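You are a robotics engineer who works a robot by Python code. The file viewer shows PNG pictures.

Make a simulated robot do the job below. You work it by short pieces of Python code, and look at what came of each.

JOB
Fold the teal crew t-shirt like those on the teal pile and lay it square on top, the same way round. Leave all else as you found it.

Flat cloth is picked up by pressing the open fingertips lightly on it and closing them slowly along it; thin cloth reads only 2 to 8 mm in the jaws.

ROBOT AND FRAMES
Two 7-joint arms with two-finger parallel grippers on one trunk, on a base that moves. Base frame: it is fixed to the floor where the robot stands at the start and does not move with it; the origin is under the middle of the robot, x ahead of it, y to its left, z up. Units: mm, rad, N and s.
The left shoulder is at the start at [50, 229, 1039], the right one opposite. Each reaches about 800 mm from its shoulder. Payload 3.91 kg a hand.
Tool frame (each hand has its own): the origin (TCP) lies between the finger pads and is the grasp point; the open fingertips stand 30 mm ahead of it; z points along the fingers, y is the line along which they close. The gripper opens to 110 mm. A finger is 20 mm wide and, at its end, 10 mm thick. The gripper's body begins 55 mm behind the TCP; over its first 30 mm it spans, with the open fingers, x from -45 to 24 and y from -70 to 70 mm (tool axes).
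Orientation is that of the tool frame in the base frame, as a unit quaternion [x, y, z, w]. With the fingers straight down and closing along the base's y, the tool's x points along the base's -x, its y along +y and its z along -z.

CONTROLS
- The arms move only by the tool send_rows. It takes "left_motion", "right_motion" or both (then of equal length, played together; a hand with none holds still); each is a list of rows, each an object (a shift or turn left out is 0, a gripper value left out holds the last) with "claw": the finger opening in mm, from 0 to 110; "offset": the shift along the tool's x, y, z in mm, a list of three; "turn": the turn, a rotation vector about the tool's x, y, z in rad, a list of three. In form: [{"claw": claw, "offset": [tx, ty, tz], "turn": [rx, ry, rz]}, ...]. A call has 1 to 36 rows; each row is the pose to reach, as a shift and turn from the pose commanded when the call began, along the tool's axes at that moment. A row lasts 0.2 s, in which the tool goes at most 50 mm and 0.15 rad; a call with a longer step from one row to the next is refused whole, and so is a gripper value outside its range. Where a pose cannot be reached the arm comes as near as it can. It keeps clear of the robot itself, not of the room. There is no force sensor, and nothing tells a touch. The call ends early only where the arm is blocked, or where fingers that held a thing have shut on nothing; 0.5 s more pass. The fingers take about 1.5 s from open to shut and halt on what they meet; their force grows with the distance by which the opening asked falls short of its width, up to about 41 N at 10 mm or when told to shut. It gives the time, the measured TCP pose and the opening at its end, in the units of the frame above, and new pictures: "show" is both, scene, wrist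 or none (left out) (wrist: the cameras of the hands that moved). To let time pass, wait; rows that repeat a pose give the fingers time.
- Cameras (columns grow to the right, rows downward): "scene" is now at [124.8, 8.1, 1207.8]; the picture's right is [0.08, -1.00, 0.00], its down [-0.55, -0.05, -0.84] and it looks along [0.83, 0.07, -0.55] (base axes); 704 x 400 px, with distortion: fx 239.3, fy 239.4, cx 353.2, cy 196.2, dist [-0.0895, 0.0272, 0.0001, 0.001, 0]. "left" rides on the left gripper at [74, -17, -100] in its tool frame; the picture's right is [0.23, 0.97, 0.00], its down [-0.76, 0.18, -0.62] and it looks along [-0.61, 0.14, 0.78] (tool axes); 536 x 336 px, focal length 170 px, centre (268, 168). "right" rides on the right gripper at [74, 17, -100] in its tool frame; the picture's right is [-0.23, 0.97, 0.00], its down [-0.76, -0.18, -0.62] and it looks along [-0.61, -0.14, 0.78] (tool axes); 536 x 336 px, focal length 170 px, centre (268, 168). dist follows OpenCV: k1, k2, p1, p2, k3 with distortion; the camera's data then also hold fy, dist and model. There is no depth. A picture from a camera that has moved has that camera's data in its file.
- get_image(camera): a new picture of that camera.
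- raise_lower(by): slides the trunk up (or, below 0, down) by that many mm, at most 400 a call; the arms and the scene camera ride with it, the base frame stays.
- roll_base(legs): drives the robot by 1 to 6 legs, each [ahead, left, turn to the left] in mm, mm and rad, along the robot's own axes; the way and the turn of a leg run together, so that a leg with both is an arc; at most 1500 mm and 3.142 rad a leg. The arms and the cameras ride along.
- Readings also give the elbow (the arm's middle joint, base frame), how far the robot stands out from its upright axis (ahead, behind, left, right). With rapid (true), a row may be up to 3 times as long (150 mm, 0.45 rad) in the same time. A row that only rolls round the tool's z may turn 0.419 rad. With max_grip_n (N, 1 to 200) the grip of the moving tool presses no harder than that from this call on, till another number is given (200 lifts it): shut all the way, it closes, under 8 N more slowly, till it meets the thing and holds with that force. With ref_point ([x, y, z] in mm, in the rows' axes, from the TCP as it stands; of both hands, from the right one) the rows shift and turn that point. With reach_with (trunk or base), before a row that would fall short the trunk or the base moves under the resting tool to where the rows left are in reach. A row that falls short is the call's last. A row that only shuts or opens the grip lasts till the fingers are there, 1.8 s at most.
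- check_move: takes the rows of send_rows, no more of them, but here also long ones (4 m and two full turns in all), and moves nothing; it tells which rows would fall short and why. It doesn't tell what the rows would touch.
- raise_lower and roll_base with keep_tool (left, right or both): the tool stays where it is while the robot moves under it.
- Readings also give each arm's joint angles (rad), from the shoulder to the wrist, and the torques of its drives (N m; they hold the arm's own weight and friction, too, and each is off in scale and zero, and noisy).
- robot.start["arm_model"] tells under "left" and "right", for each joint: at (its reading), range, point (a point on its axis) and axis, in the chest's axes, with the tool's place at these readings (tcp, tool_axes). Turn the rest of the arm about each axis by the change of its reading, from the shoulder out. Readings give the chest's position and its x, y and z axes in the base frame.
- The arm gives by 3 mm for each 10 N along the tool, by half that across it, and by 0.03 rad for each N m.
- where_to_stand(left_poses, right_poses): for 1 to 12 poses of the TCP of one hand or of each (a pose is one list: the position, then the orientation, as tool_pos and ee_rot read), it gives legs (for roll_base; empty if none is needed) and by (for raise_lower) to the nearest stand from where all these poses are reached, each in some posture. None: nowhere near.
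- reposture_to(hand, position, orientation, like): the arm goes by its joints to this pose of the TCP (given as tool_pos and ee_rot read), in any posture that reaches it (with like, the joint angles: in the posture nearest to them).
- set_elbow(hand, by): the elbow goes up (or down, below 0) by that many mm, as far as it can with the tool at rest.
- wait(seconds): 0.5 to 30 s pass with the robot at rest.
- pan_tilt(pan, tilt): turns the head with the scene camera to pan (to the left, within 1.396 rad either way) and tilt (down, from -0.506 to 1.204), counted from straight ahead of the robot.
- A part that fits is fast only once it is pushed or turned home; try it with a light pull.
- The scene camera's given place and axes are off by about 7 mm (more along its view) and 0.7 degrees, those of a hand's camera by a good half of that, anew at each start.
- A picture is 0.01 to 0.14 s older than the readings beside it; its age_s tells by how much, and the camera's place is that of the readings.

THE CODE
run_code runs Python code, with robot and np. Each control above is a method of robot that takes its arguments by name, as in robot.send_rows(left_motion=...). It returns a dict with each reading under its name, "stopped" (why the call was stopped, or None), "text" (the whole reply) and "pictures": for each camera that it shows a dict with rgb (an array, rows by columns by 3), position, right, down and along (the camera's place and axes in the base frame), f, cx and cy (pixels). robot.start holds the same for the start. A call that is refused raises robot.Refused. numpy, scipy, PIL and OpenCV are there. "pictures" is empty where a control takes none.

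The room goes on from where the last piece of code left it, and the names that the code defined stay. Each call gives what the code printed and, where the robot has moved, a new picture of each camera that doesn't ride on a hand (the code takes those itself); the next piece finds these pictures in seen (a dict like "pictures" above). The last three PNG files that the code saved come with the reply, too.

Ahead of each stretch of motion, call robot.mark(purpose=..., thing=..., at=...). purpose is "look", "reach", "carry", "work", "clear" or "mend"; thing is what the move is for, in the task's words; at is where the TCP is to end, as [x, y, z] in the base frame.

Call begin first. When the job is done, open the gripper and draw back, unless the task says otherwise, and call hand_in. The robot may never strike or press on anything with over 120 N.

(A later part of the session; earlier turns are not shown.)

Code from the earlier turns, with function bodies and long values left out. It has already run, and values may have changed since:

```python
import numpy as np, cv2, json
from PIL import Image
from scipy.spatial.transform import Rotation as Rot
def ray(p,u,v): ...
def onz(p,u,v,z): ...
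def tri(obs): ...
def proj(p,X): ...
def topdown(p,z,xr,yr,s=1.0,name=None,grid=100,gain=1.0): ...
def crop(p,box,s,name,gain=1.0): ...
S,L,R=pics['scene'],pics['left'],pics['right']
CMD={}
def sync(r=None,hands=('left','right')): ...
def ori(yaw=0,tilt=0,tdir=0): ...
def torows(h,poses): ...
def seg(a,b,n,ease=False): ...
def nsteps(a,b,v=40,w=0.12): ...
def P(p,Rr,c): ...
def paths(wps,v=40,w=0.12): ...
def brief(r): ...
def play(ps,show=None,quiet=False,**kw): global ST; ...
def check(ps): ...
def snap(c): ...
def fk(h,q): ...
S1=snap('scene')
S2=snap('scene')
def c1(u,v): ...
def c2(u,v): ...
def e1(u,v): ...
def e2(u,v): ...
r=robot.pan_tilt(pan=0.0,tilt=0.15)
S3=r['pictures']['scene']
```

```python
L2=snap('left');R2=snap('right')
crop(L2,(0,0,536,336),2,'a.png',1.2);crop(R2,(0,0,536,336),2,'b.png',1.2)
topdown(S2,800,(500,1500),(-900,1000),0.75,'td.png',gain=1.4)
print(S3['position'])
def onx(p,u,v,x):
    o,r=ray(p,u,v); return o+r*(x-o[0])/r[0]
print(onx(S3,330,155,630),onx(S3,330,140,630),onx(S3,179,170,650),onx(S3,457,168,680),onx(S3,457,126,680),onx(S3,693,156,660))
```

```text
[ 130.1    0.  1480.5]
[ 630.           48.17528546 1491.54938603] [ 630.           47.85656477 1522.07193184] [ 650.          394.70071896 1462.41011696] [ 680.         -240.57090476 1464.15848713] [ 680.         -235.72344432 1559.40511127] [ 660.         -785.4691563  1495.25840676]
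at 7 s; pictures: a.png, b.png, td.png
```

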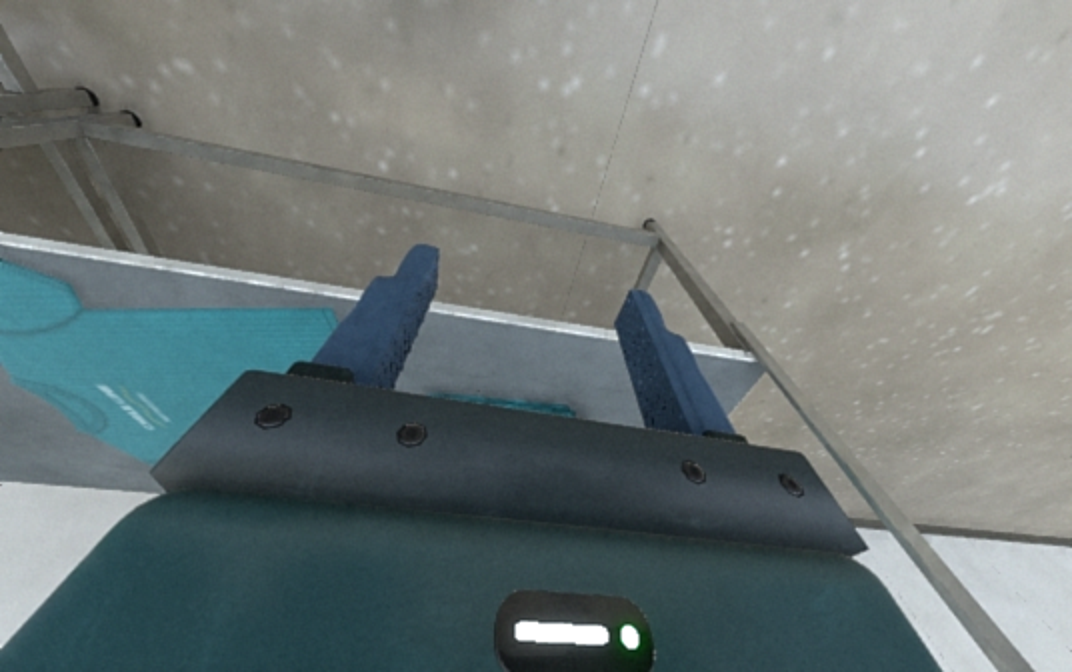

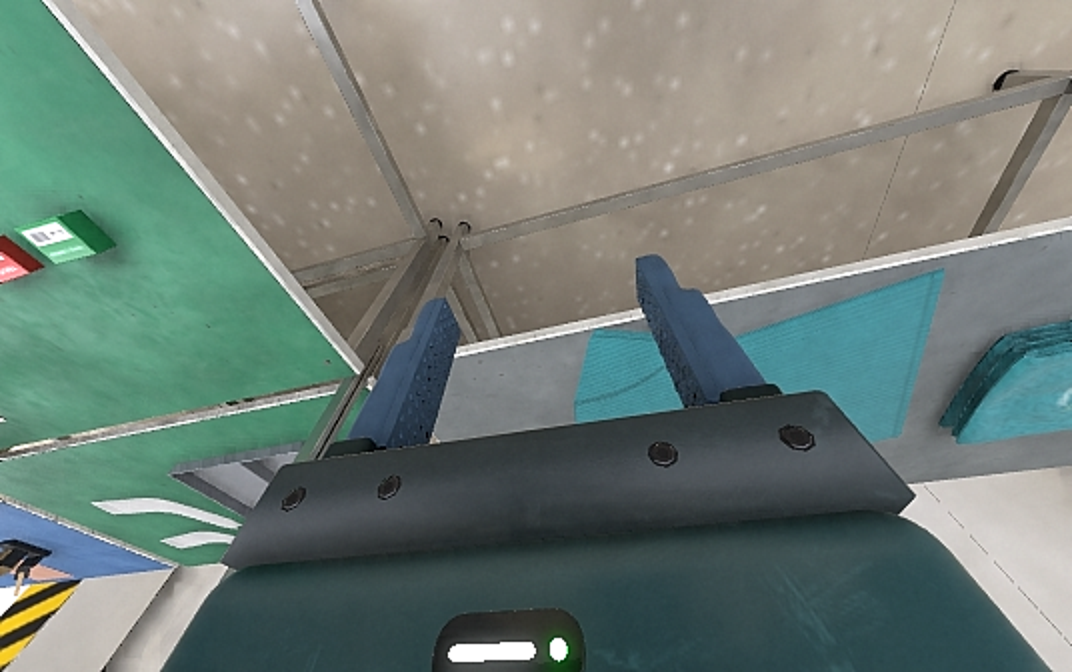

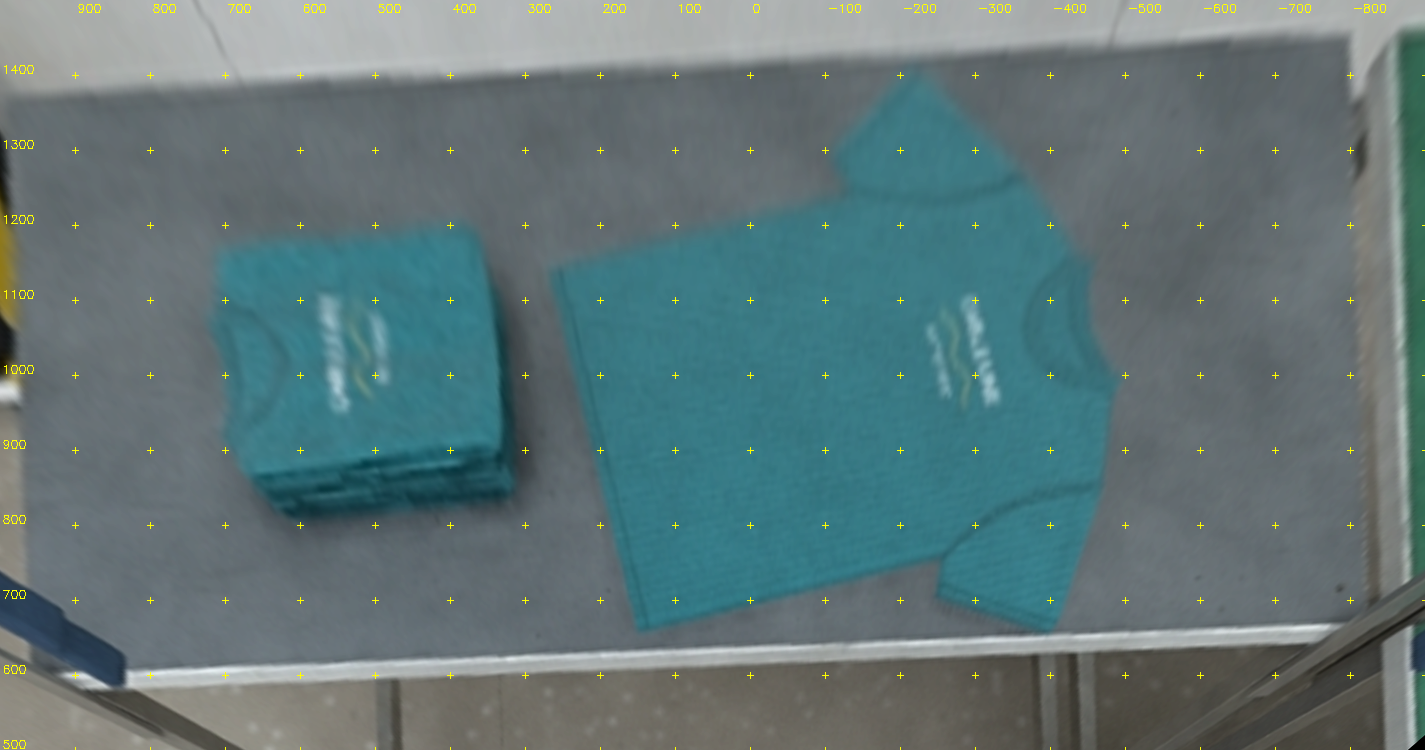

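```python
def h2(p,u,v): return (p,u/2-.25,v/2-.25)
print('hem near',tri([h2(L2,333,310),h2(R2,943,270)]),tri([h2(L2,333,310),h2(R2,943,270),e2(651,1332),e1(640,423),h2(R,856,345)]))
print('hem far',tri([h2(R2,899,437),e2(640,1181),e1(633,295)]))
print('sleeve tip',tri([h2(R2,591,331),e2(983,1350),e1(1035,443),h2(L,91,337),h2(R,431,408)]))
print('rail right end',tri([h2(L2,80,131),h2(R2,470,243),h2(L,177,165),h2(R,375,268)]))
print('rail left end',tri([h2(L2,655,238),h2(L,775,277),h2(R,1040,98)]))
print('foot L',tri([h2(L2,649,224),h2(R2,1004,80),h2(L,755,258),h2(R,973,88)]))
print('wheel',[onz(L,298,21,z) for z in (0,60,120)],[onz(L,298,18,z) for z in (0,60,120)])
for p,uvs in [(L2,[(20,238),(300,283),(600,331)]),(R2,[(470,346),(800,272),(1050,223)])]:
    for u,v in uvs: print(onz(*h2(p,u,v),805))
print(robot.where_to_stand(left_poses=[[771,150,835,0,1,0,0]],right_poses=[[913,-440,835,0,1,0,0]])['text'])
```

```text
hem near (array([647.79898308, 150.39813822, 810.48548354]), [3.3, 3.3]) (array([647.47698784, 148.26292918, 810.3667112 ]), [4.2, 3.3, 2.7, 2.8, 2.2])
hem far (array([1112.03371653,  258.16773146,  812.46721141]), [1.2, 1.8, 2.7])
sleeve tip (array([ 645.58103797, -399.30410636,  809.11696656]), [4.9, 5.4, 5.1, 4.8, 1.8])
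rail right end (array([ 644.9287153 , -721.19183956,  254.59452052]), [15.3, 5.5, 3.2, 7.9])
rail left end (array([607.78743416, 902.76605505, 195.46700034]), [2.7, 6.2, 8.5])
foot L (array([612.79894362, 936.30418185,  16.42215868]), [3.4, 5.9, 3.0, 3.6])
wheel [array([193.17028615, 202.24926098,   0.        ]), array([197.07891208, 195.33906867,  60.        ]), array([200.98753801, 188.42887636, 120.        ])] [array([182.4012933 , 198.47200754,   0.        ]), array([186.88081477, 191.76205839,  60.        ]), array([191.36033624, 185.05210923, 120.        ])]
[ 626.18096812 -289.08074341  805.        ]
[612.82711024 101.20135021 805.        ]
[594.94103911 610.21458125 805.        ]
[ 627.27258212 -626.46789637  805.        ]
[600.69408773 -63.76401966 805.        ]
[597.42843917 266.55130801 805.        ]
legs: [[300.0, -150.0, 0.0], [0.0, 0.0, 0.262]]
by: -200.0
at 7 s; pictures: scene
```

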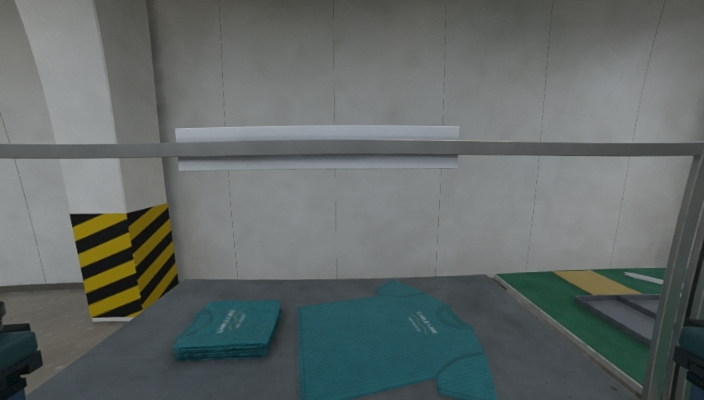

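```python
robot.mark(purpose='reach',thing='teal crew t-shirt',at=[650,300,1060])
r=robot.raise_lower(by=-130)
r=robot.pan_tilt(pan=0.0,tilt=0.85)
r=robot.roll_base(legs=[[335,-135,0.035]]);ST=r;sync(r);brief(r);print(r['text'][-300:])
S4=snap('scene');L4=snap('left');R4=snap('right')
topdown(S4,808,(550,1450),(-800,900),0.85,'td.png',gain=1.4)
crop(L4,(0,0,536,336),2,'a.png',1.2);crop(R4,(0,0,536,336),2,'b.png',1.2)
```

```text
stopped None
time_s 13.2
left_tool_pos [646.1, 311.0, 1059.9]
left_ee_rot [-0.016, 1.0, 0.001, 0.0]
left_opening 79.6
left_joint angles [1.913, 1.571, -1.538, 2.009, -1.407, 1.909, -2.676]
left_elbow [381.9, 412.0, 1147.0]
right_tool_pos [673.5, -548.7, 1059.9]
right_ee_rot [-0.015, 1.0, -0.001, 0.0]
right_opening 80.0
right_joint angles [2.108, 1.569, -1.733, 2.005, -1.407, 1.909, -2.674]
right_elbow [416.0, -664.9, 1147.9]
robot x, y, heading [331.9, -127.5, 0.035]
chest position [330.3, -128.8, 1139.7]
stands out [380.0, 300.0, 600.0, 600.0]
9, 1147.9]
trunk travel left (down, up): [-360.0, 143.0]
robot x, y, heading: [331.9, -127.5, 0.035]
stands out: [380.0, 300.0, 600.0, 600.0]
chest position: [330.3, -128.8, 1139.7]
chest axes: [[0.9995, 0.0312, -0.0003], [-0.0312, 0.9995, 0.0001], [0.0003, -0.0001, 1.0]]
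head pan, tilt: [0.0, 0.85]
at 13 s; pictures: scene, td.png, a.png, b.png
```

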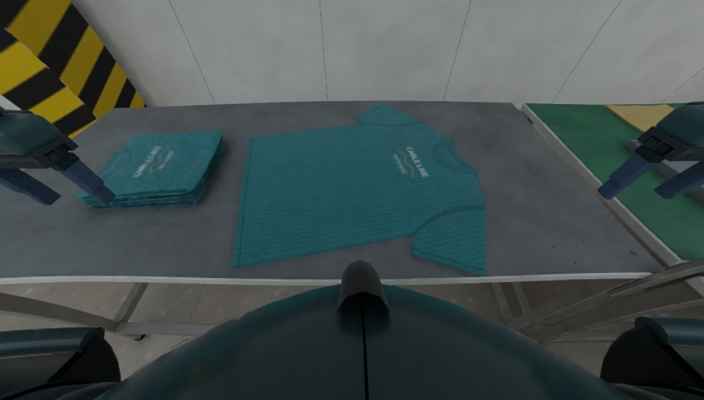

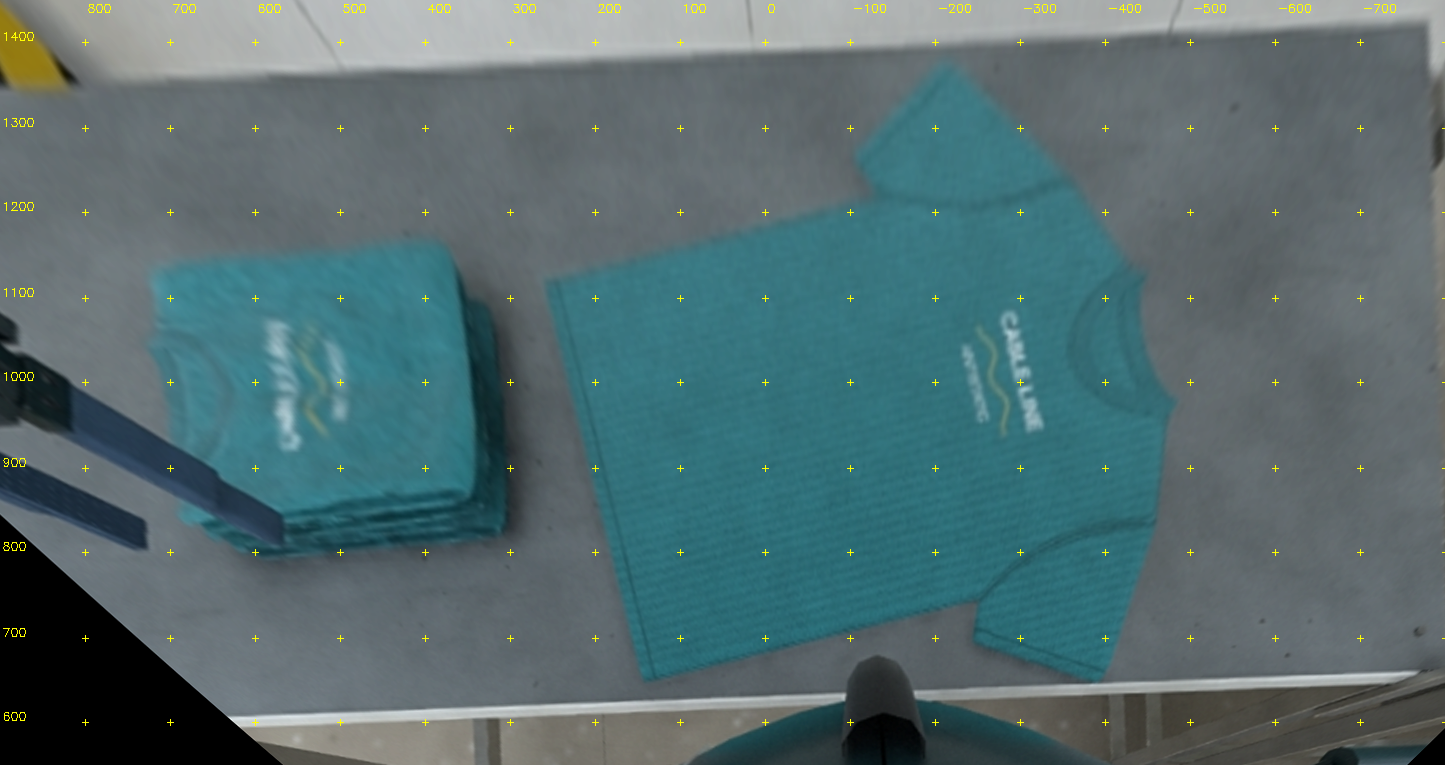

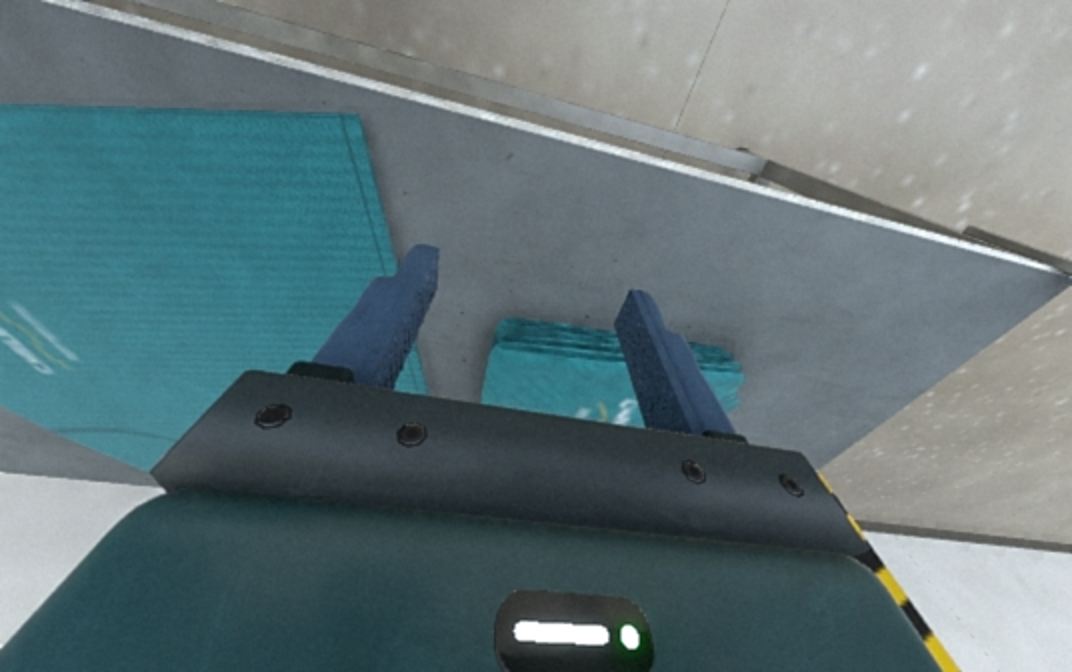

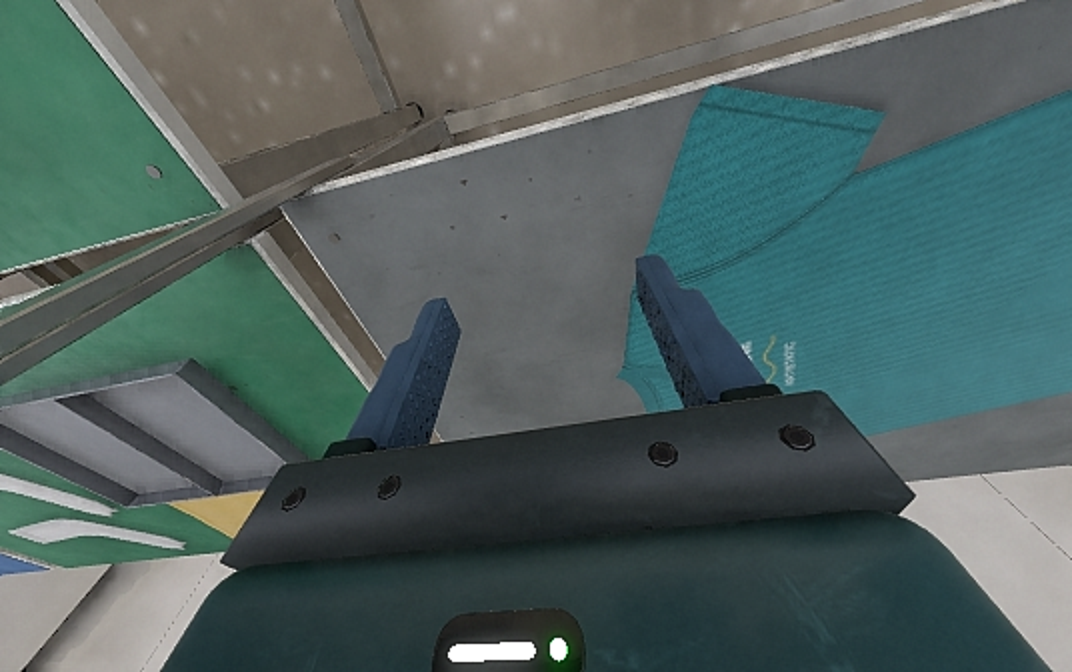

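```python
crop(L4,(225,145,385,225),8,'a.png',1.3)
crop(S4,(70,120,240,220),8,'b.png',1.6)
im=topdown(S4,808,(600,1420),(-520,320),1.5,'td.png',gain=1.5)
print(S4['position'])
```

```text
[ 443.2 -125.5 1283.9]
at 13 s; pictures: a.png, b.png, td.png
```

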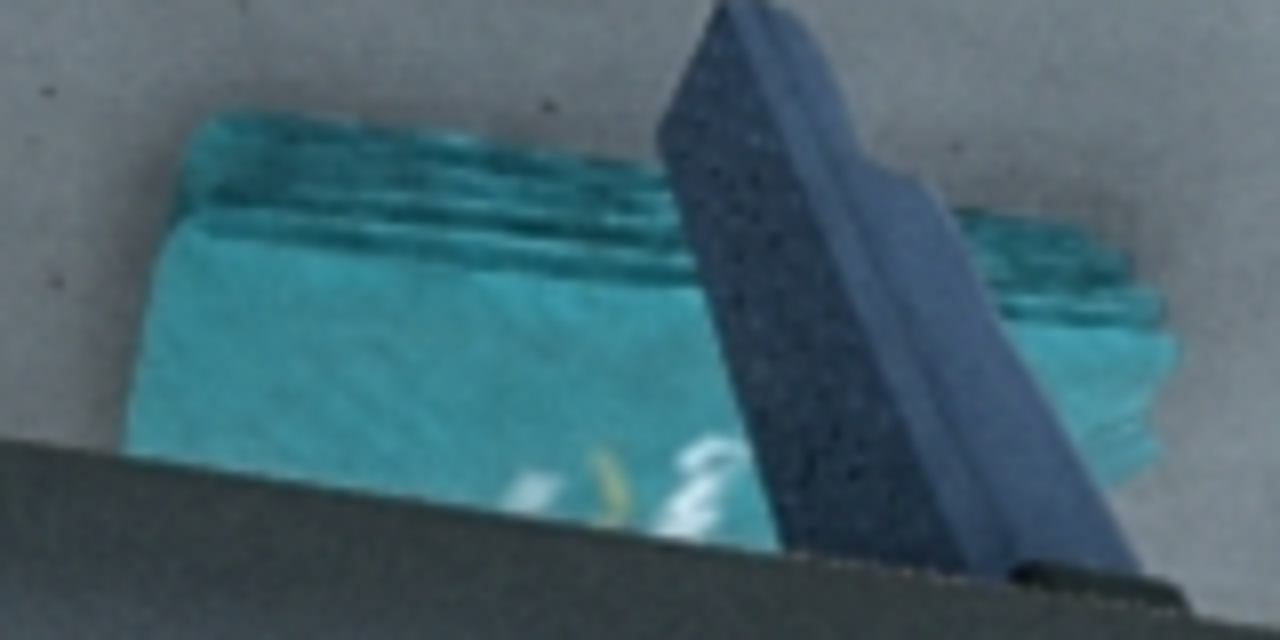

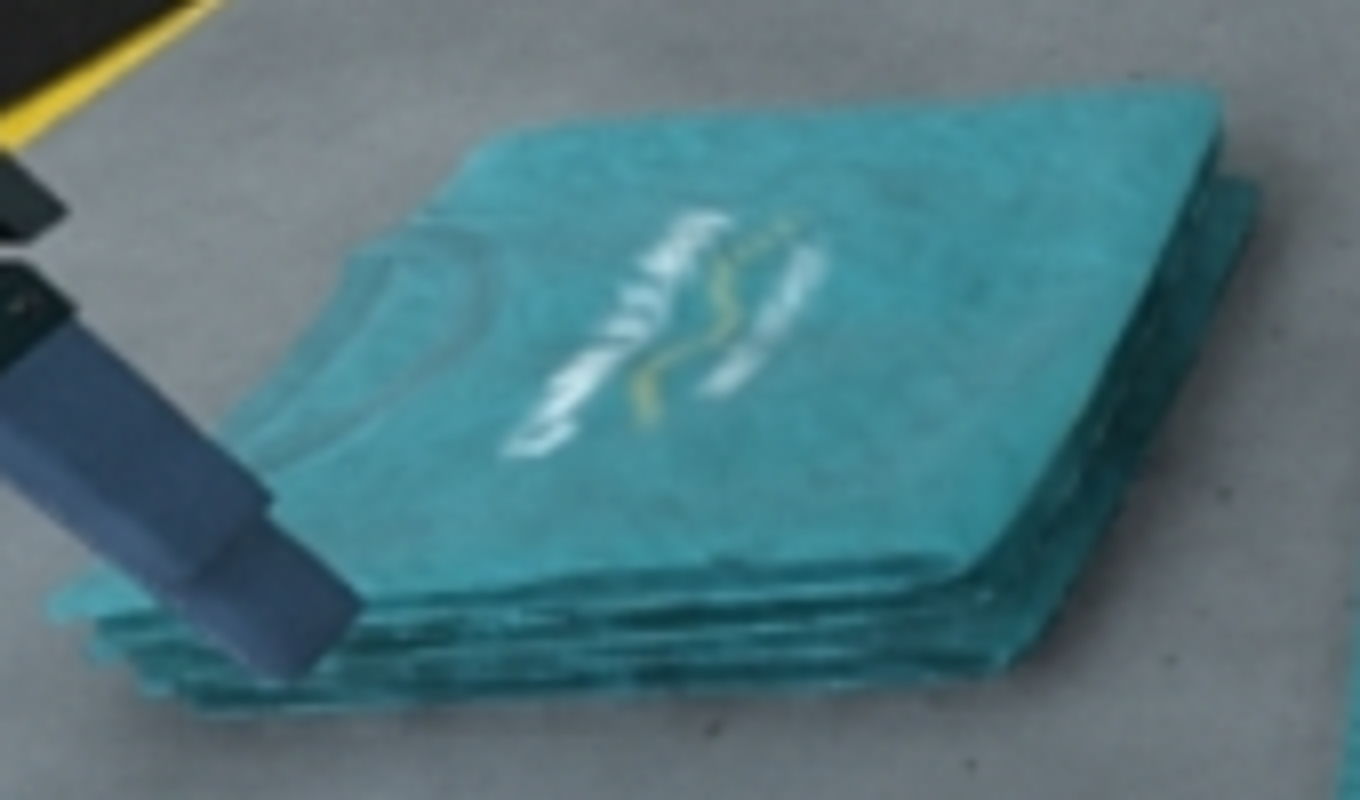

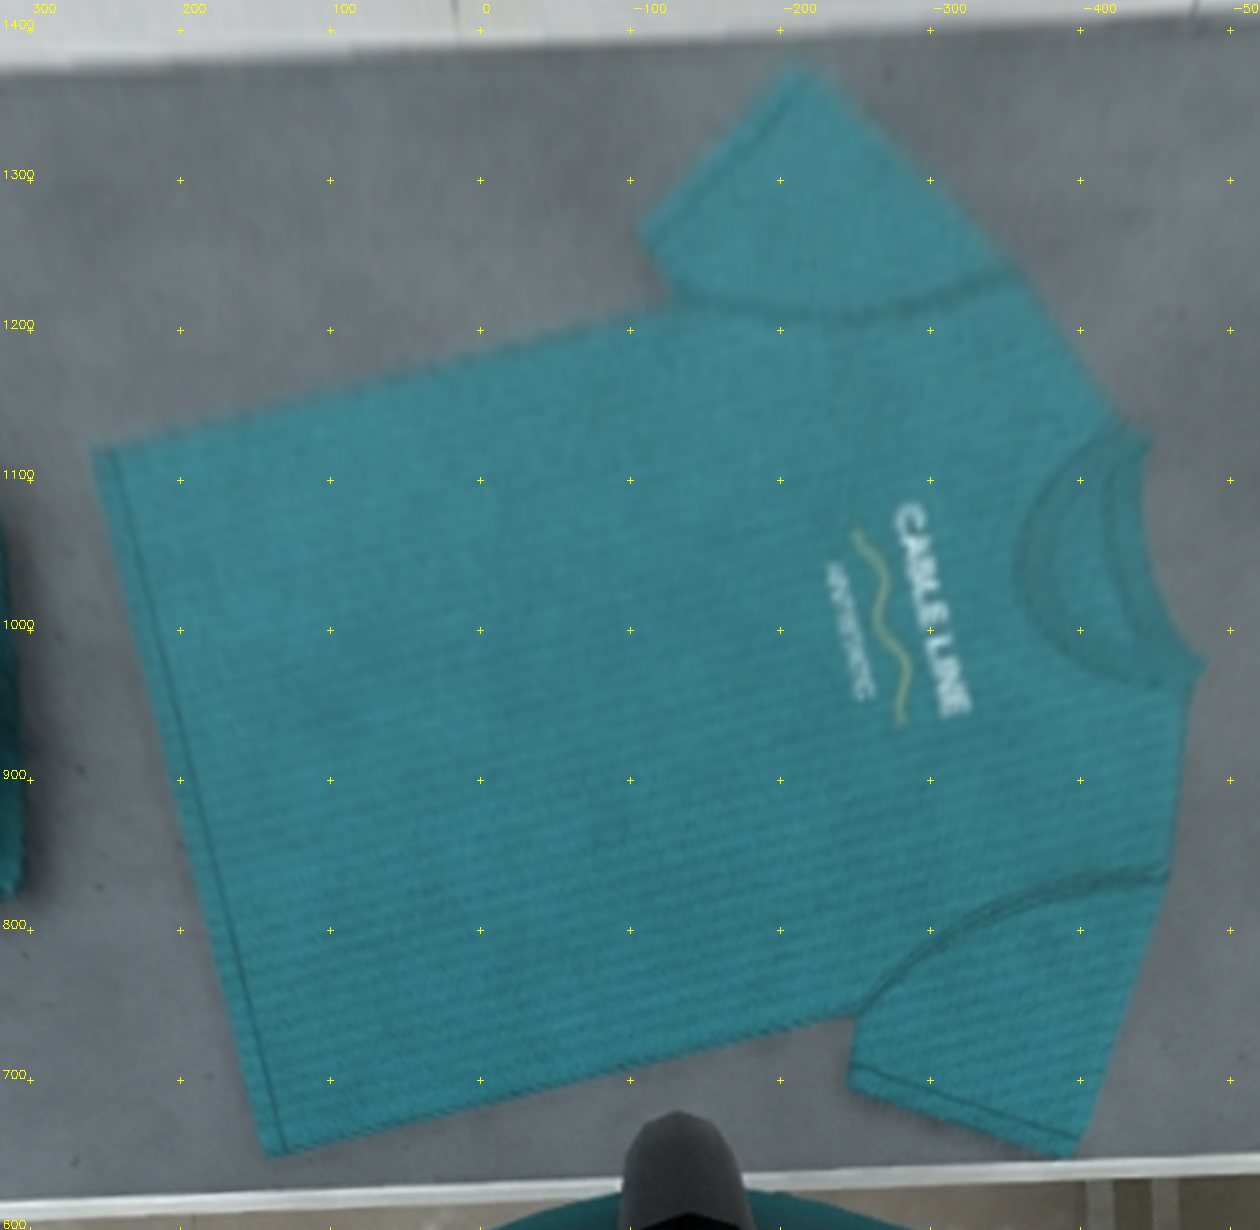

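```python
from scipy.optimize import least_squares
def td4(c,r): 
    uv=proj(S4,np.array([1420-r/1.5,320-c/1.5,808.]));return (S4,uv[0],uv[1])
def td2(c,r):
    uv=proj(S2,np.array([1500-r/.75,1000-c/.75,800.]));return (S2,uv[0],uv[1])
def c4(u,v): return (S4,70+u/8-.5,120+v/8-.5)
def l4(u,v): return (L4,225+u/8-.5,145+v/8-.5)
OB={
'hem_n':[td4(268,1158),td2(641,630),e1(640,423),h2(L2,333,310),h2(R2,943,270),h2(R,856,345),h2(L4,358,114)],
'hem_f':[td4(92,448),td2(551,268),e1(633,295),h2(R2,899,437)],
'tip_n':[td4(1072,1160),td2(1052,632),e1(1035,443),h2(L,91,337),h2(R,431,408),h2(R2,591,331),h2(R4,712,85)],
'cuff_n':[td4(846,1085),td2(937,595),h2(R4,885,112)],
'pit_n':[td4(856,1013),td2(943,557),h2(R4,857,174),h2(L2,81,309)],
'neck_n':[td4(1208,660),td2(1118,380),h2(R4,616,376)],
'tip_f':[td4(803,56),td2(916,64)],
'spot1':[c4(713,730),c2(598,648),c1(657,517),l4(548,105)],
'spot2':[c4(1170,659),l4(48,92)],
'spot3':[c4(1223,493),l4(57,281)],
'p_nc':[c4(48,606),c1(145,378),c2(150,522),l4(1176,340)],
'p_nf':[c4(972,566),c1(930,365),c2(835,522),l4(180,222)],
'p_ff':[c4(1215,88),c1(1058,120),c2(930,212)],
'p_fc':[c4(490,138),c1(432,132),c2(375,215)],
'p_C':[c4(505,452),c1(505,302),c2(452,437),l4(735,440)],
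'p_E':[c4(730,213),c1(645,178),c2(572,282)],
}
camid={id(p):c for c,ps_ in {'scene':[S,S1,S2,S3,S4],'left':[L,L2,L4],'right':[R,R2,R4]}.items() for p in ps_}
stand1={id(S4),id(L4),id(R4)}
def corr(p,e,b=None):
    M=np.array([p['right'],p['down'],p['along']],float).T
    M2=M@Rot.from_rotvec(e[:3]).as_matrix();pos=np.array(p['position'],float)+M@e[3:6]
    if b is not None:
        Rz=Rot.from_euler('z',b[2]).as_matrix();c=np.array([330,-128,0.])
        M2=Rz@M2;pos=Rz@(pos-c)+c+np.array([b[0],b[1],0])
    q=dict(p);q['position']=pos;q['right'],q['down'],q['along']=M2.T;return q
names=list(OB);X0=np.array([tri(OB[n])[0] for n in names])
ci={'scene':0,'left':1,'right':2}
def res(v):
    E=v[:18].reshape(3,6);b=v[18:21];zt=v[21];X=v[22:].reshape(-1,3);out=[]
    for n,x in zip(names,X):
        for p,u,w in OB[n]:
            q=corr(p,E[ci[camid[id(p)]]],None if id(p) in stand1 else b)
            out+=list((proj(q,x)-[u,w])/(0.5 if n[:2]!='p_' else 1.0))
        if n.startswith('spot'): out.append((x[2]-zt)/0.5)
        elif n[:2]!='p_': out.append((x[2]-zt-2)/1)
    out+=list(E[0,:3]/0.01)+list(E[0,3:]/6)
    for i in(1,2): out+=list(E[i,:3]/0.006)+list(E[i,3:]/3.5)
    out+=list(b/[4,4,0.005])
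    return np.array(out)
sol=least_squares(res,np.r_[np.zeros(21),808,X0.ravel()],loss='soft_l1',x_scale=np.r_[np.tile([.01]*3+[5]*3,3),5,5,.01,np.ones(1+X0.size)*5])
v=sol.x;E=v[:18].reshape(3,6);print(np.round(E,4),v[18:22],np.sqrt(np.mean(sol.fun**2)))
cov=np.linalg.inv(sol.jac.T@sol.jac);print('sd z',np.sqrt(cov[21,21]))
PT=dict(zip(names,v[22:].reshape(-1,3)))
for n in names: print(n,PT[n].round(1))
def cal(p,c='scene'): return corr(p,E[ci[c]])
ZT=v[21]
S4c=cal(S4)
for n,(c,r_) in dict(sh_n=(1169,876),neck_f=(1153,438),sh_f=(1020,272),cuff_f=(637,232),pit_f=(672,298),printC=(897,505),printE=(970,712)).items():
    PT[n]=onz(S4c,*td4(c,r_)[1:],ZT+2)
o=(PT['hem_n']+PT['hem_f'])/2;ax=(PT['neck_n']+PT['neck_f'])/2-o;ax[2]=0;ax/=np.linalg.norm(ax);tx=np.array([-ax[1],ax[0],0])
print(o,ax,tx)
for n in PT:
    if n[:2] not in('p_','sp'): print(n,PT[n].round(0),'s,t',round((PT[n]-o)@ax),round((PT[n]-o)@tx))
```

```text
[[-5.0000e-03 -3.6000e-03  4.2000e-03 -1.1571e+00 -9.7040e-01 -1.0938e+01]
 [ 5.7000e-03  1.1500e-02  3.1000e-03 -2.1330e+00  5.7830e-01  1.0086e+00]
 [-2.4000e-03  2.6000e-03 -6.0000e-04  4.9910e-01 -2.7776e+00  3.4061e+00]] [-4.13114235e-01  3.78496139e-01 -6.63907784e-04  8.05253575e+02] 0.7157001929871285
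sd z 3.1908169435808706
hem_n [644.7 151.3 806.9]
hem_f [1121.5  267.3  807.3]
tip_n [ 640.6 -394.7  807.5]
cuff_n [ 690.7 -243.1  807. ]
pit_n [ 739.1 -249.6  808.2]
neck_n [ 973.2 -485.4  806.8]
tip_f [1382.8 -213.6  807.3]
spot1 [794.9 420.3 805.2]
spot2 [830.3 266.2 805.3]
spot3 [909.7 279.5 805.3]
p_nc [799.2 625.9 856.9]
p_nf [828.6 312.7 856. ]
p_ff [1100.7  342.8  853.9]
p_fc [1057.3  645.7  862.5]
p_C [872.1 509.9 859.6]
p_E [1016.1  515.6  854.2]
[883.08739675 209.29828293 807.13992454] [ 0.23828823 -0.97119448  0.        ] [0.97119448 0.23828823 0.        ]
hem_n [645. 151. 807.] s,t 0 -245
hem_f [1122.  267.  807.] s,t 0 245
tip_n [ 641. -395.  808.] s,t 529 -379
cuff_n [ 691. -243.  807.] s,t 394 -295
pit_n [ 739. -250.  808.] s,t 411 -249
neck_n [ 973. -485.  807.] s,t 696 -78
tip_f [1383. -214.  807.] s,t 530 385
sh_n [ 831. -460.  807.] s,t 638 -210
neck_f [1125. -449.  807.] s,t 697 78
sh_f [1236. -359.  807.] s,t 636 208
cuff_f [1266. -102.  807.] s,t 393 297
pit_f [1221. -125.  807.] s,t 405 249
printC [1081. -277.  807.] s,t 519 77
printE [ 942. -326.  807.] s,t 534 -70
at 13 s; pictures: none, as the robot has not moved
```

```python
def SH(s,t,z): 
    p=o+s*ax+t*tx;p[2]=z;return p
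az=np.degrees(np.arctan2(tx[1],tx[0]));print(az)
gL=SH(22,-137,850);gR=SH(641,-137,850);print(gL,gR)
yl,yr=az+90,az-90
up=np.array([0,0,1.])
wp={'left':[P(gL+70*up,ori(yl),60),P(gL,ori(yl),60),P(gL-15*up,ori(yl),60),P([730,175,1000],ori(95,15,3),0),P([710,178,1200],ori(93,45,3),0),P([880,180,960],ori(93,35,3),0),P([1040,180,850],ori(96,35,6),0),P([1080,180,870],ori(96,40,6),0)],
    'right':[P(gR+70*up,ori(yr),60),P(gR,ori(yr),60),P(gR-15*up,ori(yr),60),P([810,-440,1000],ori(-85,15,3),0),P([735,-440,1200],ori(-87,45,3),0),P([905,-440,960],ori(-87,35,3),0),P([1085,-440,850],ori(-84,40,6),0),P([1125,-440,870],ori(-84,48,6),0)]}
r=check(wp)
```

```text
13.785532517378435
[755.27609414 155.28651638 850.        ] [ 902.77651068 -445.88286667  850.        ]
right hand would fall short: row 8 (row 8: the arm is stretched; short by 23.0 mm and 0.07 rad; the last pose is in reach with the trunk moved by -50.0 mm; with reach_with the robot looks for a place from which the rows are in reach)
at 13 s; pictures: scene
```

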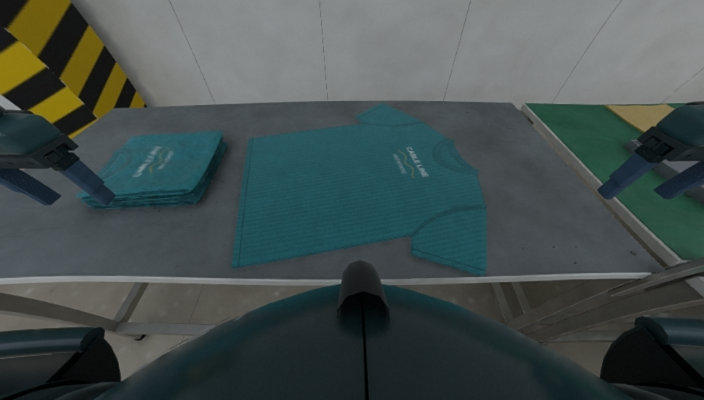

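```python
robot.mark(purpose='reach',thing='teal crew t-shirt',at=[755,155,836])
r=play(paths({'left':[P(gL+70*up,ori(yl),60),P(gL+2*up,ori(yl),60)],'right':[P(gR+70*up,ori(yr),60),P(gR+2*up,ori(yr),60)]}),show='wrist')
print(r['left_joint torques'],r['right_joint torques'])
L5=r['pictures']['left'];R5=r['pictures']['right']
crop(L5,(0,0,536,336),2,'a.png',1.2);crop(R5,(0,0,536,336),2,'b.png',1.2)
```

```text
stopped None
time_s 17.1
left_tool_pos [755.3, 155.0, 852.1]
left_ee_rot [0.788, -0.616, -0.003, 0.0]
left_opening 60.8
left_joint angles [1.513, 0.997, -1.813, 1.852, -1.682, 1.306, -0.485]
left_elbow [548.9, 357.0, 1124.0]
right_tool_pos [903.0, -446.5, 851.9]
right_ee_rot [0.618, 0.786, 0.0, 0.002]
right_opening 59.7
right_joint angles [1.571, 0.749, -1.915, 1.164, -1.435, 1.255, -1.382]
right_elbow [634.1, -546.1, 1132.0]
robot x, y, heading [332.4, -127.7, 0.035]
chest position [330.4, -129.2, 1139.3]
stands out [620.0, 300.0, 550.0, 490.0]
[10.23, 0.7, 5.36, 1.1, -0.07, -0.12, 0.02] [16.49, 0.76, 5.66, -0.33, -0.01, -0.01, 0.08]
at 17 s; pictures: scene, a.png, b.png
```

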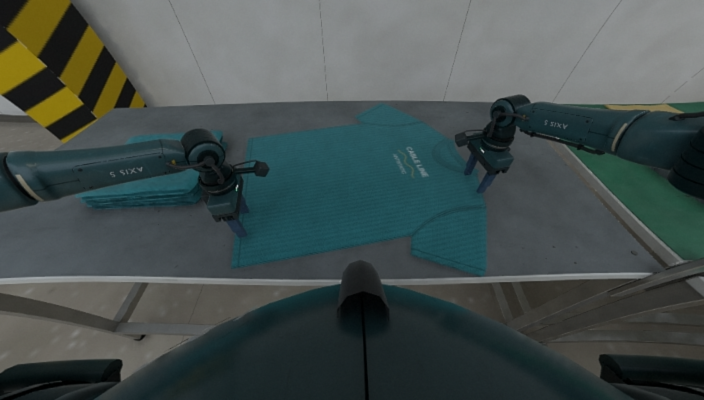

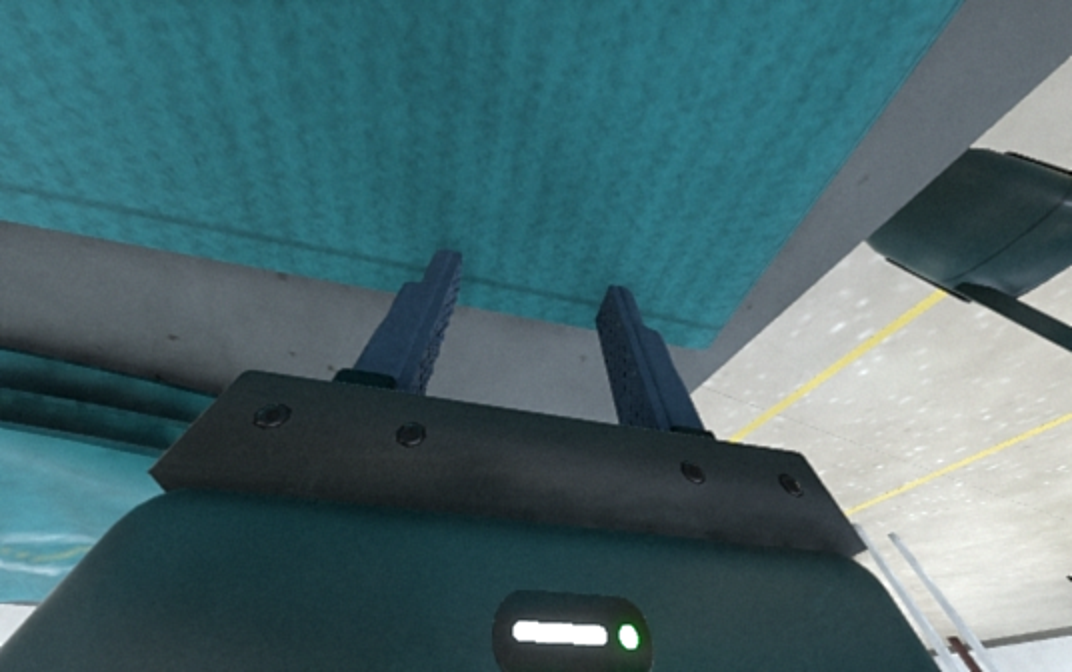

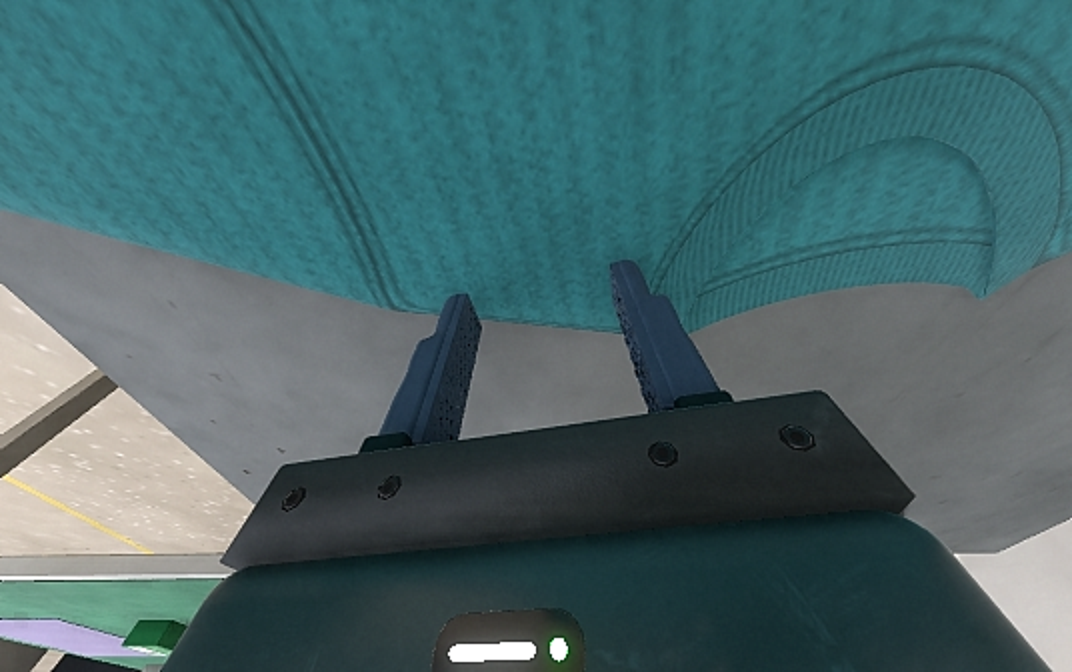

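```python
camid[id(L5)]='left';camid[id(R5)]='right';stand1|={id(L5),id(R5)}
OB['hem_n'].append(h2(L5,709,349));OB['spot2'].append(h2(L5,293,354));OB['spot3'].append(h2(L5,173,338))
OB['neck_f']=[td4(1153,438),h2(R5,980,297)]
OB['sh_n']=[td4(1169,876),h2(R5,398,311)]
OB['spot4']=[h2(L5,583,357),h2(L4,406,192)]
for n in ['hem_n','spot2','spot3','neck_f','sh_n','spot4']: print(n,tri([(cal(p,camid[id(p)]),u,w) for p,u,w in OB[n]]))
names=list(OB);X0=np.array([tri(OB[n])[0] for n in names])
sol=least_squares(res,np.r_[v[:22],X0.ravel()],loss='soft_l1',x_scale=np.r_[np.tile([.01]*3+[5]*3,3),5,5,.01,np.ones(1+X0.size)*5])
v=sol.x;E=v[:18].reshape(3,6);print(np.round(E,4),v[18:22],np.sqrt(np.mean(sol.fun**2)))
cov=np.linalg.inv(sol.jac.T@sol.jac);print('sd z',np.sqrt(cov[21,21]));ZT=v[21]
PT.update(dict(zip(names,v[22:].reshape(-1,3))))
for n in names: print(n,PT[n].round(1))
def tips(h,pose,z=None):
    p,Rr,c=pose;out=[]
    for sg in(1,-1):
        q=[p+Rr.apply([x,sg*(c/2+y),30]) for x,y in[(-10,0),(10,0),(10,10),(-10,10)]]
        if z is not None:
            for a in q:a[2]=z
        out.append(q)
    return np.array(out)
for h,p,nm in[('left',L5,'a.png'),('right',R5,'b.png')]:
    im=cv2.resize(p['rgb'],None,fx=3,fy=3,interpolation=cv2.INTER_CUBIC)
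    pose=[np.array(ST[h+'_tool_pos']),Rot.from_quat(ST[h+'_ee_rot']),ST[h+'_opening']]
    for z,col in[(None,(255,255,0)),(ZT+2,(255,0,0))]:
        for q in tips(h,pose,z): cv2.polylines(im,[((proj(cal(p,h),q)+.5)*3).astype(np.int32)],True,col,1)
    Image.fromarray(im[250:650,450:1150]).save(nm)
```

```text
hem_n (array([645.85425123, 152.01532966, 806.51309548]), [2.0, 3.1, 0.8, 4.4, 0.9, 0.9, 1.8, 2.5])
spot2 (array([844.03296438, 269.63986399, 797.26875178]), [7.8, 7.7, 12.3])
spot3 (array([910.01958764, 279.56537974, 806.02853219]), [0.7, 0.7, 1.4])
neck_f (array([1203.82466693, -486.72293138,  753.28678822]), [1.9, 1.9])
sh_n (array([ 835.13373937, -465.40637261,  804.20263434]), [2.6, 2.6])
spot4 (array([702.18526723, 193.96017068, 802.6358274 ]), [1.4, 1.4])
[[-4.30000e-03  1.90000e-03  7.40000e-03 -4.64810e+00 -5.06000e-02
  -1.27373e+01]
 [ 1.70000e-03  5.80000e-03  7.30000e-03  6.50300e-01 -9.30000e-02
   2.82540e+00]
 [-4.30000e-03  9.00000e-04  2.20000e-03 -5.23900e-01 -5.63960e+00
   1.27390e+00]] [-9.30120557e-01  2.76973559e+00 -1.38495545e-03  8.03435357e+02] 1.5518516425683182
sd z 2.9568580647290736
hem_n [644.5 153.9 806.2]
hem_f [1125.3  267.4  805.7]
tip_n [ 638.4 -394.8  805.9]
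cuff_n [ 689.  -242.5  805.4]
pit_n [ 737.4 -249.6  807.3]
neck_n [ 971.4 -487.8  805.1]
tip_f [1386.6 -217.7  805.4]
spot1 [797.8 422.2 803.4]
spot2 [852.5 268.  803. ]
spot3 [911.4 281.2 803.7]
p_nc [802.9 627.7 855.7]
p_nf [829.9 313.6 855.6]
p_ff [1102.8  342.2  853.5]
p_fc [1061.5  646.   861.7]
p_C [874.9 510.9 858.9]
p_E [1019.4  515.9  853.5]
neck_f [1124.3 -454.2  805.4]
sh_n [ 833.4 -464.5  804.9]
spot4 [701.9 194.5 803.2]
at 17 s; pictures: a.png, b.png
```

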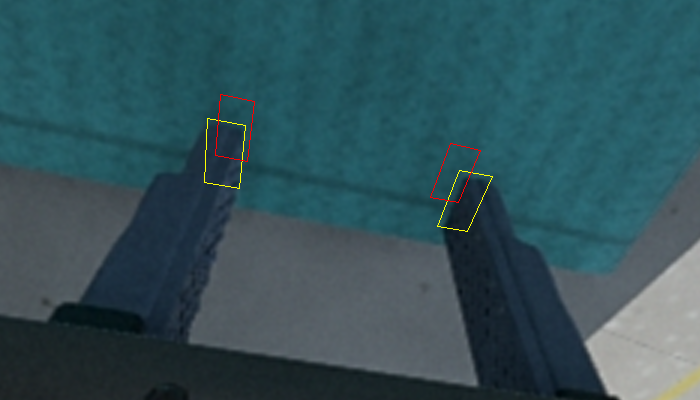

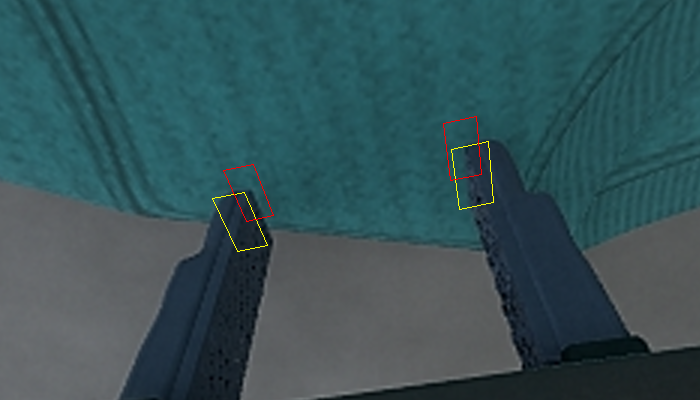

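```python
OB['spot2'].pop()
def st(r):
    for h in('left','right'): print(h,'cmd',CMD[h][0].round(1),'is',r[h+'_tool_pos'],r[h+'_opening'],r[h+'_joint torques'])
st(ST)
def at(p,z): return np.array([p[0],p[1],z],float)
r=play({'left':[P(at(gL,z),ori(yl),60) for z in(845,840,837)],'right':[P(at(gR,z),ori(yr),60) for z in(845,840,837)]},quiet=True);st(r)
```

```text
left cmd [755.3 155.3 852. ] is [755.3, 155.0, 852.1] 60.8 [10.23, 0.7, 5.36, 1.1, -0.07, -0.12, 0.02]
right cmd [ 902.8 -445.9  852. ] is [903.0, -446.5, 851.9] 59.7 [16.49, 0.76, 5.66, -0.33, -0.01, -0.01, 0.08]
left cmd [755.3 155.3 837. ] is [755.6, 154.5, 837.0] 59.7 [10.3, 0.51, 5.01, 1.53, -0.08, -0.05, 0.03]
right cmd [ 902.8 -445.9  837. ] is [903.3, -446.9, 837.3] 59.7 [16.65, 0.52, 5.77, -0.43, 0.03, -0.03, 0.03]
at 19 s; pictures: scene
```

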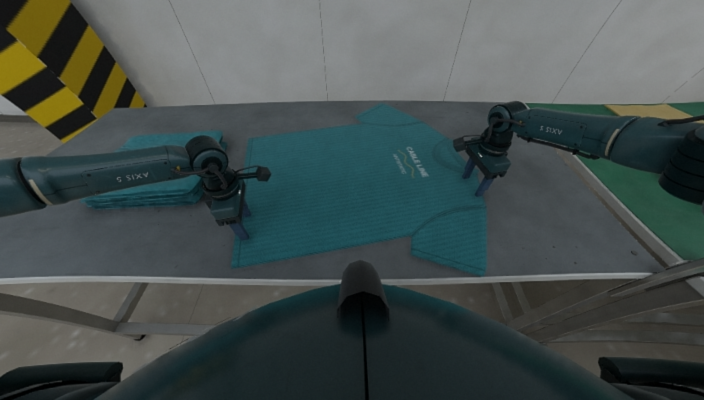

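```python
r=play({'left':[P(at(gL,833),ori(yl),60)],'right':[P(at(gR,833),ori(yr),60)]},quiet=True,show='wrist');st(r)
L6=r['pictures']['left'];R6=r['pictures']['right']
crop(L6,(130,70,400,230),4,'a.png',1.3);crop(R6,(130,70,400,230),4,'b.png',1.3)
```

```text
left cmd [755.3 155.3 833. ] is [755.7, 154.8, 835.8] 59.3 [8.17, -0.76, 3.32, 0.43, -0.12, -0.29, 0.03]
right cmd [ 902.8 -445.9  833. ] is [903.3, -447.0, 835.8] 59.7 [13.45, -0.45, 5.05, -0.57, 0.01, -0.12, 0.04]
at 19 s; pictures: scene, a.png, b.png
```

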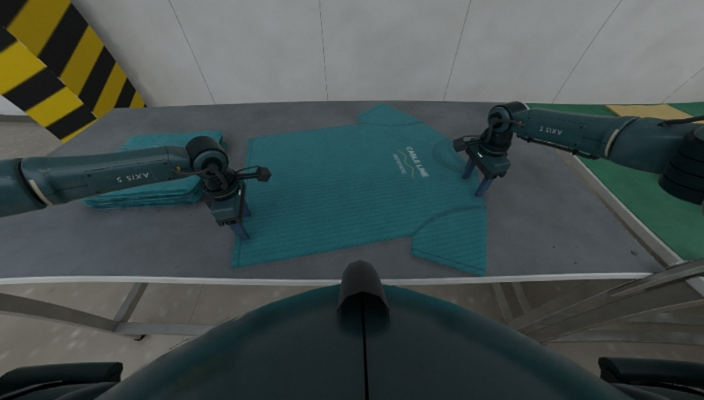

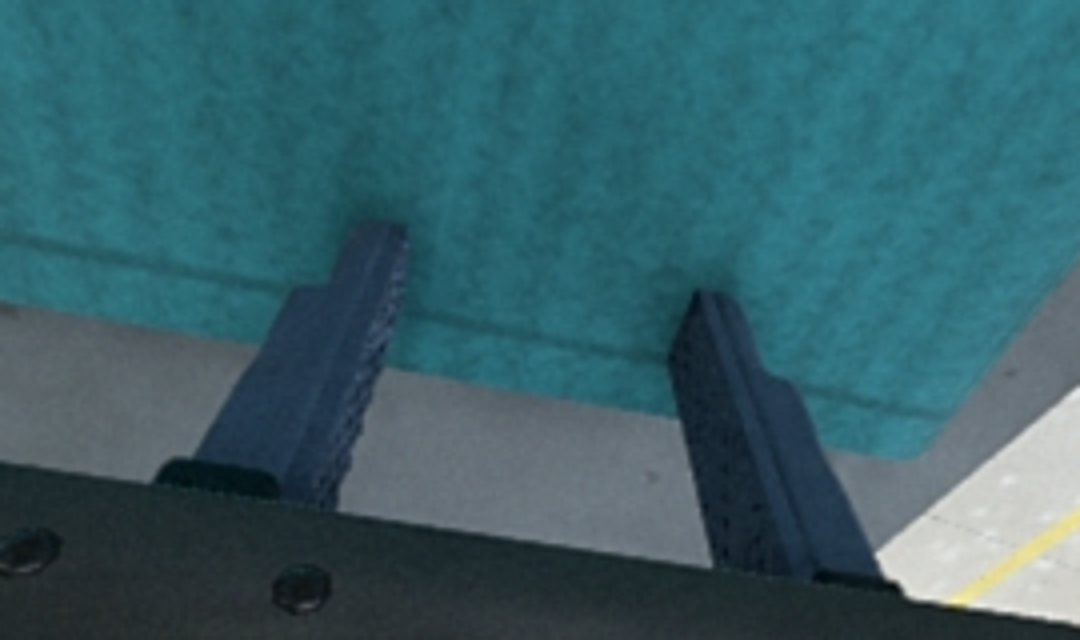

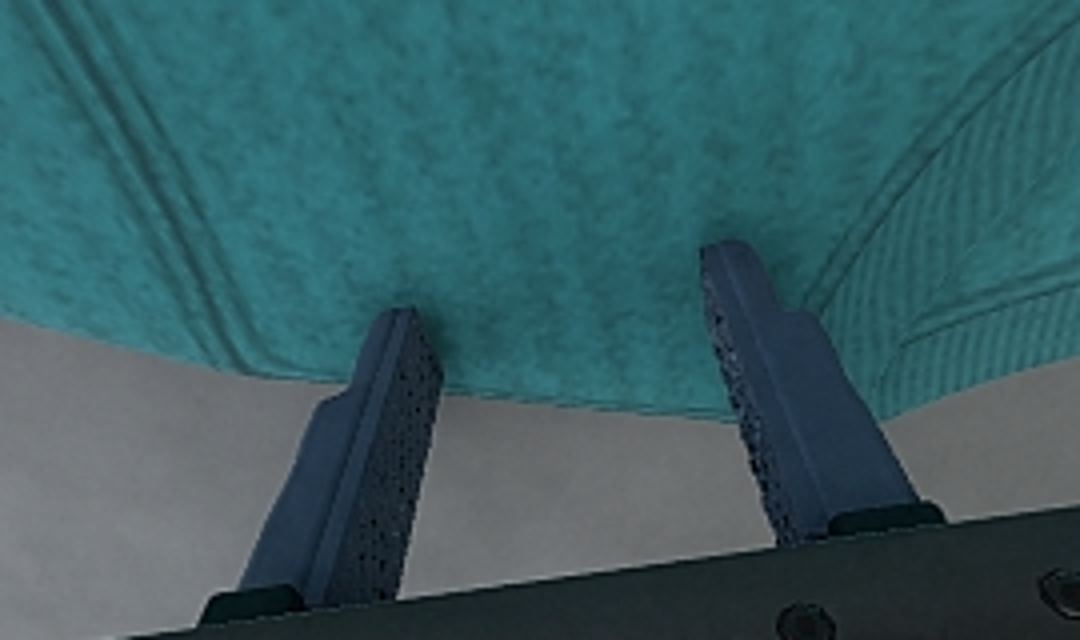

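```python
robot.mark(purpose='work',thing='teal crew t-shirt',at=[755,155,834])
cl=[54,48,42,36,30,24,18,12,0,0]
r=play({'left':[P(at(gL,833.5),ori(yl),c) for c in cl],'right':[P(at(gR,833.5),ori(yr),c) for c in cl]},quiet=True,show='wrist');st(r)
L6=r['pictures']['left'];R6=r['pictures']['right']
crop(L6,(100,30,436,230),3.5,'a.png',1.3);crop(R6,(100,30,436,230),3.5,'b.png',1.3)
```

```text
left cmd [755.3 155.3 833.5] is [756.0, 155.0, 835.9] 2.7 [8.54, 0.73, 3.64, 0.87, -0.22, 0.1, -0.02]
right cmd [ 902.8 -445.9  833.5] is [903.0, -446.2, 836.0] 2.7 [14.69, 1.19, 4.26, -1.33, -0.24, 0.06, 0.09]
at 28 s; pictures: scene, a.png, b.png
```

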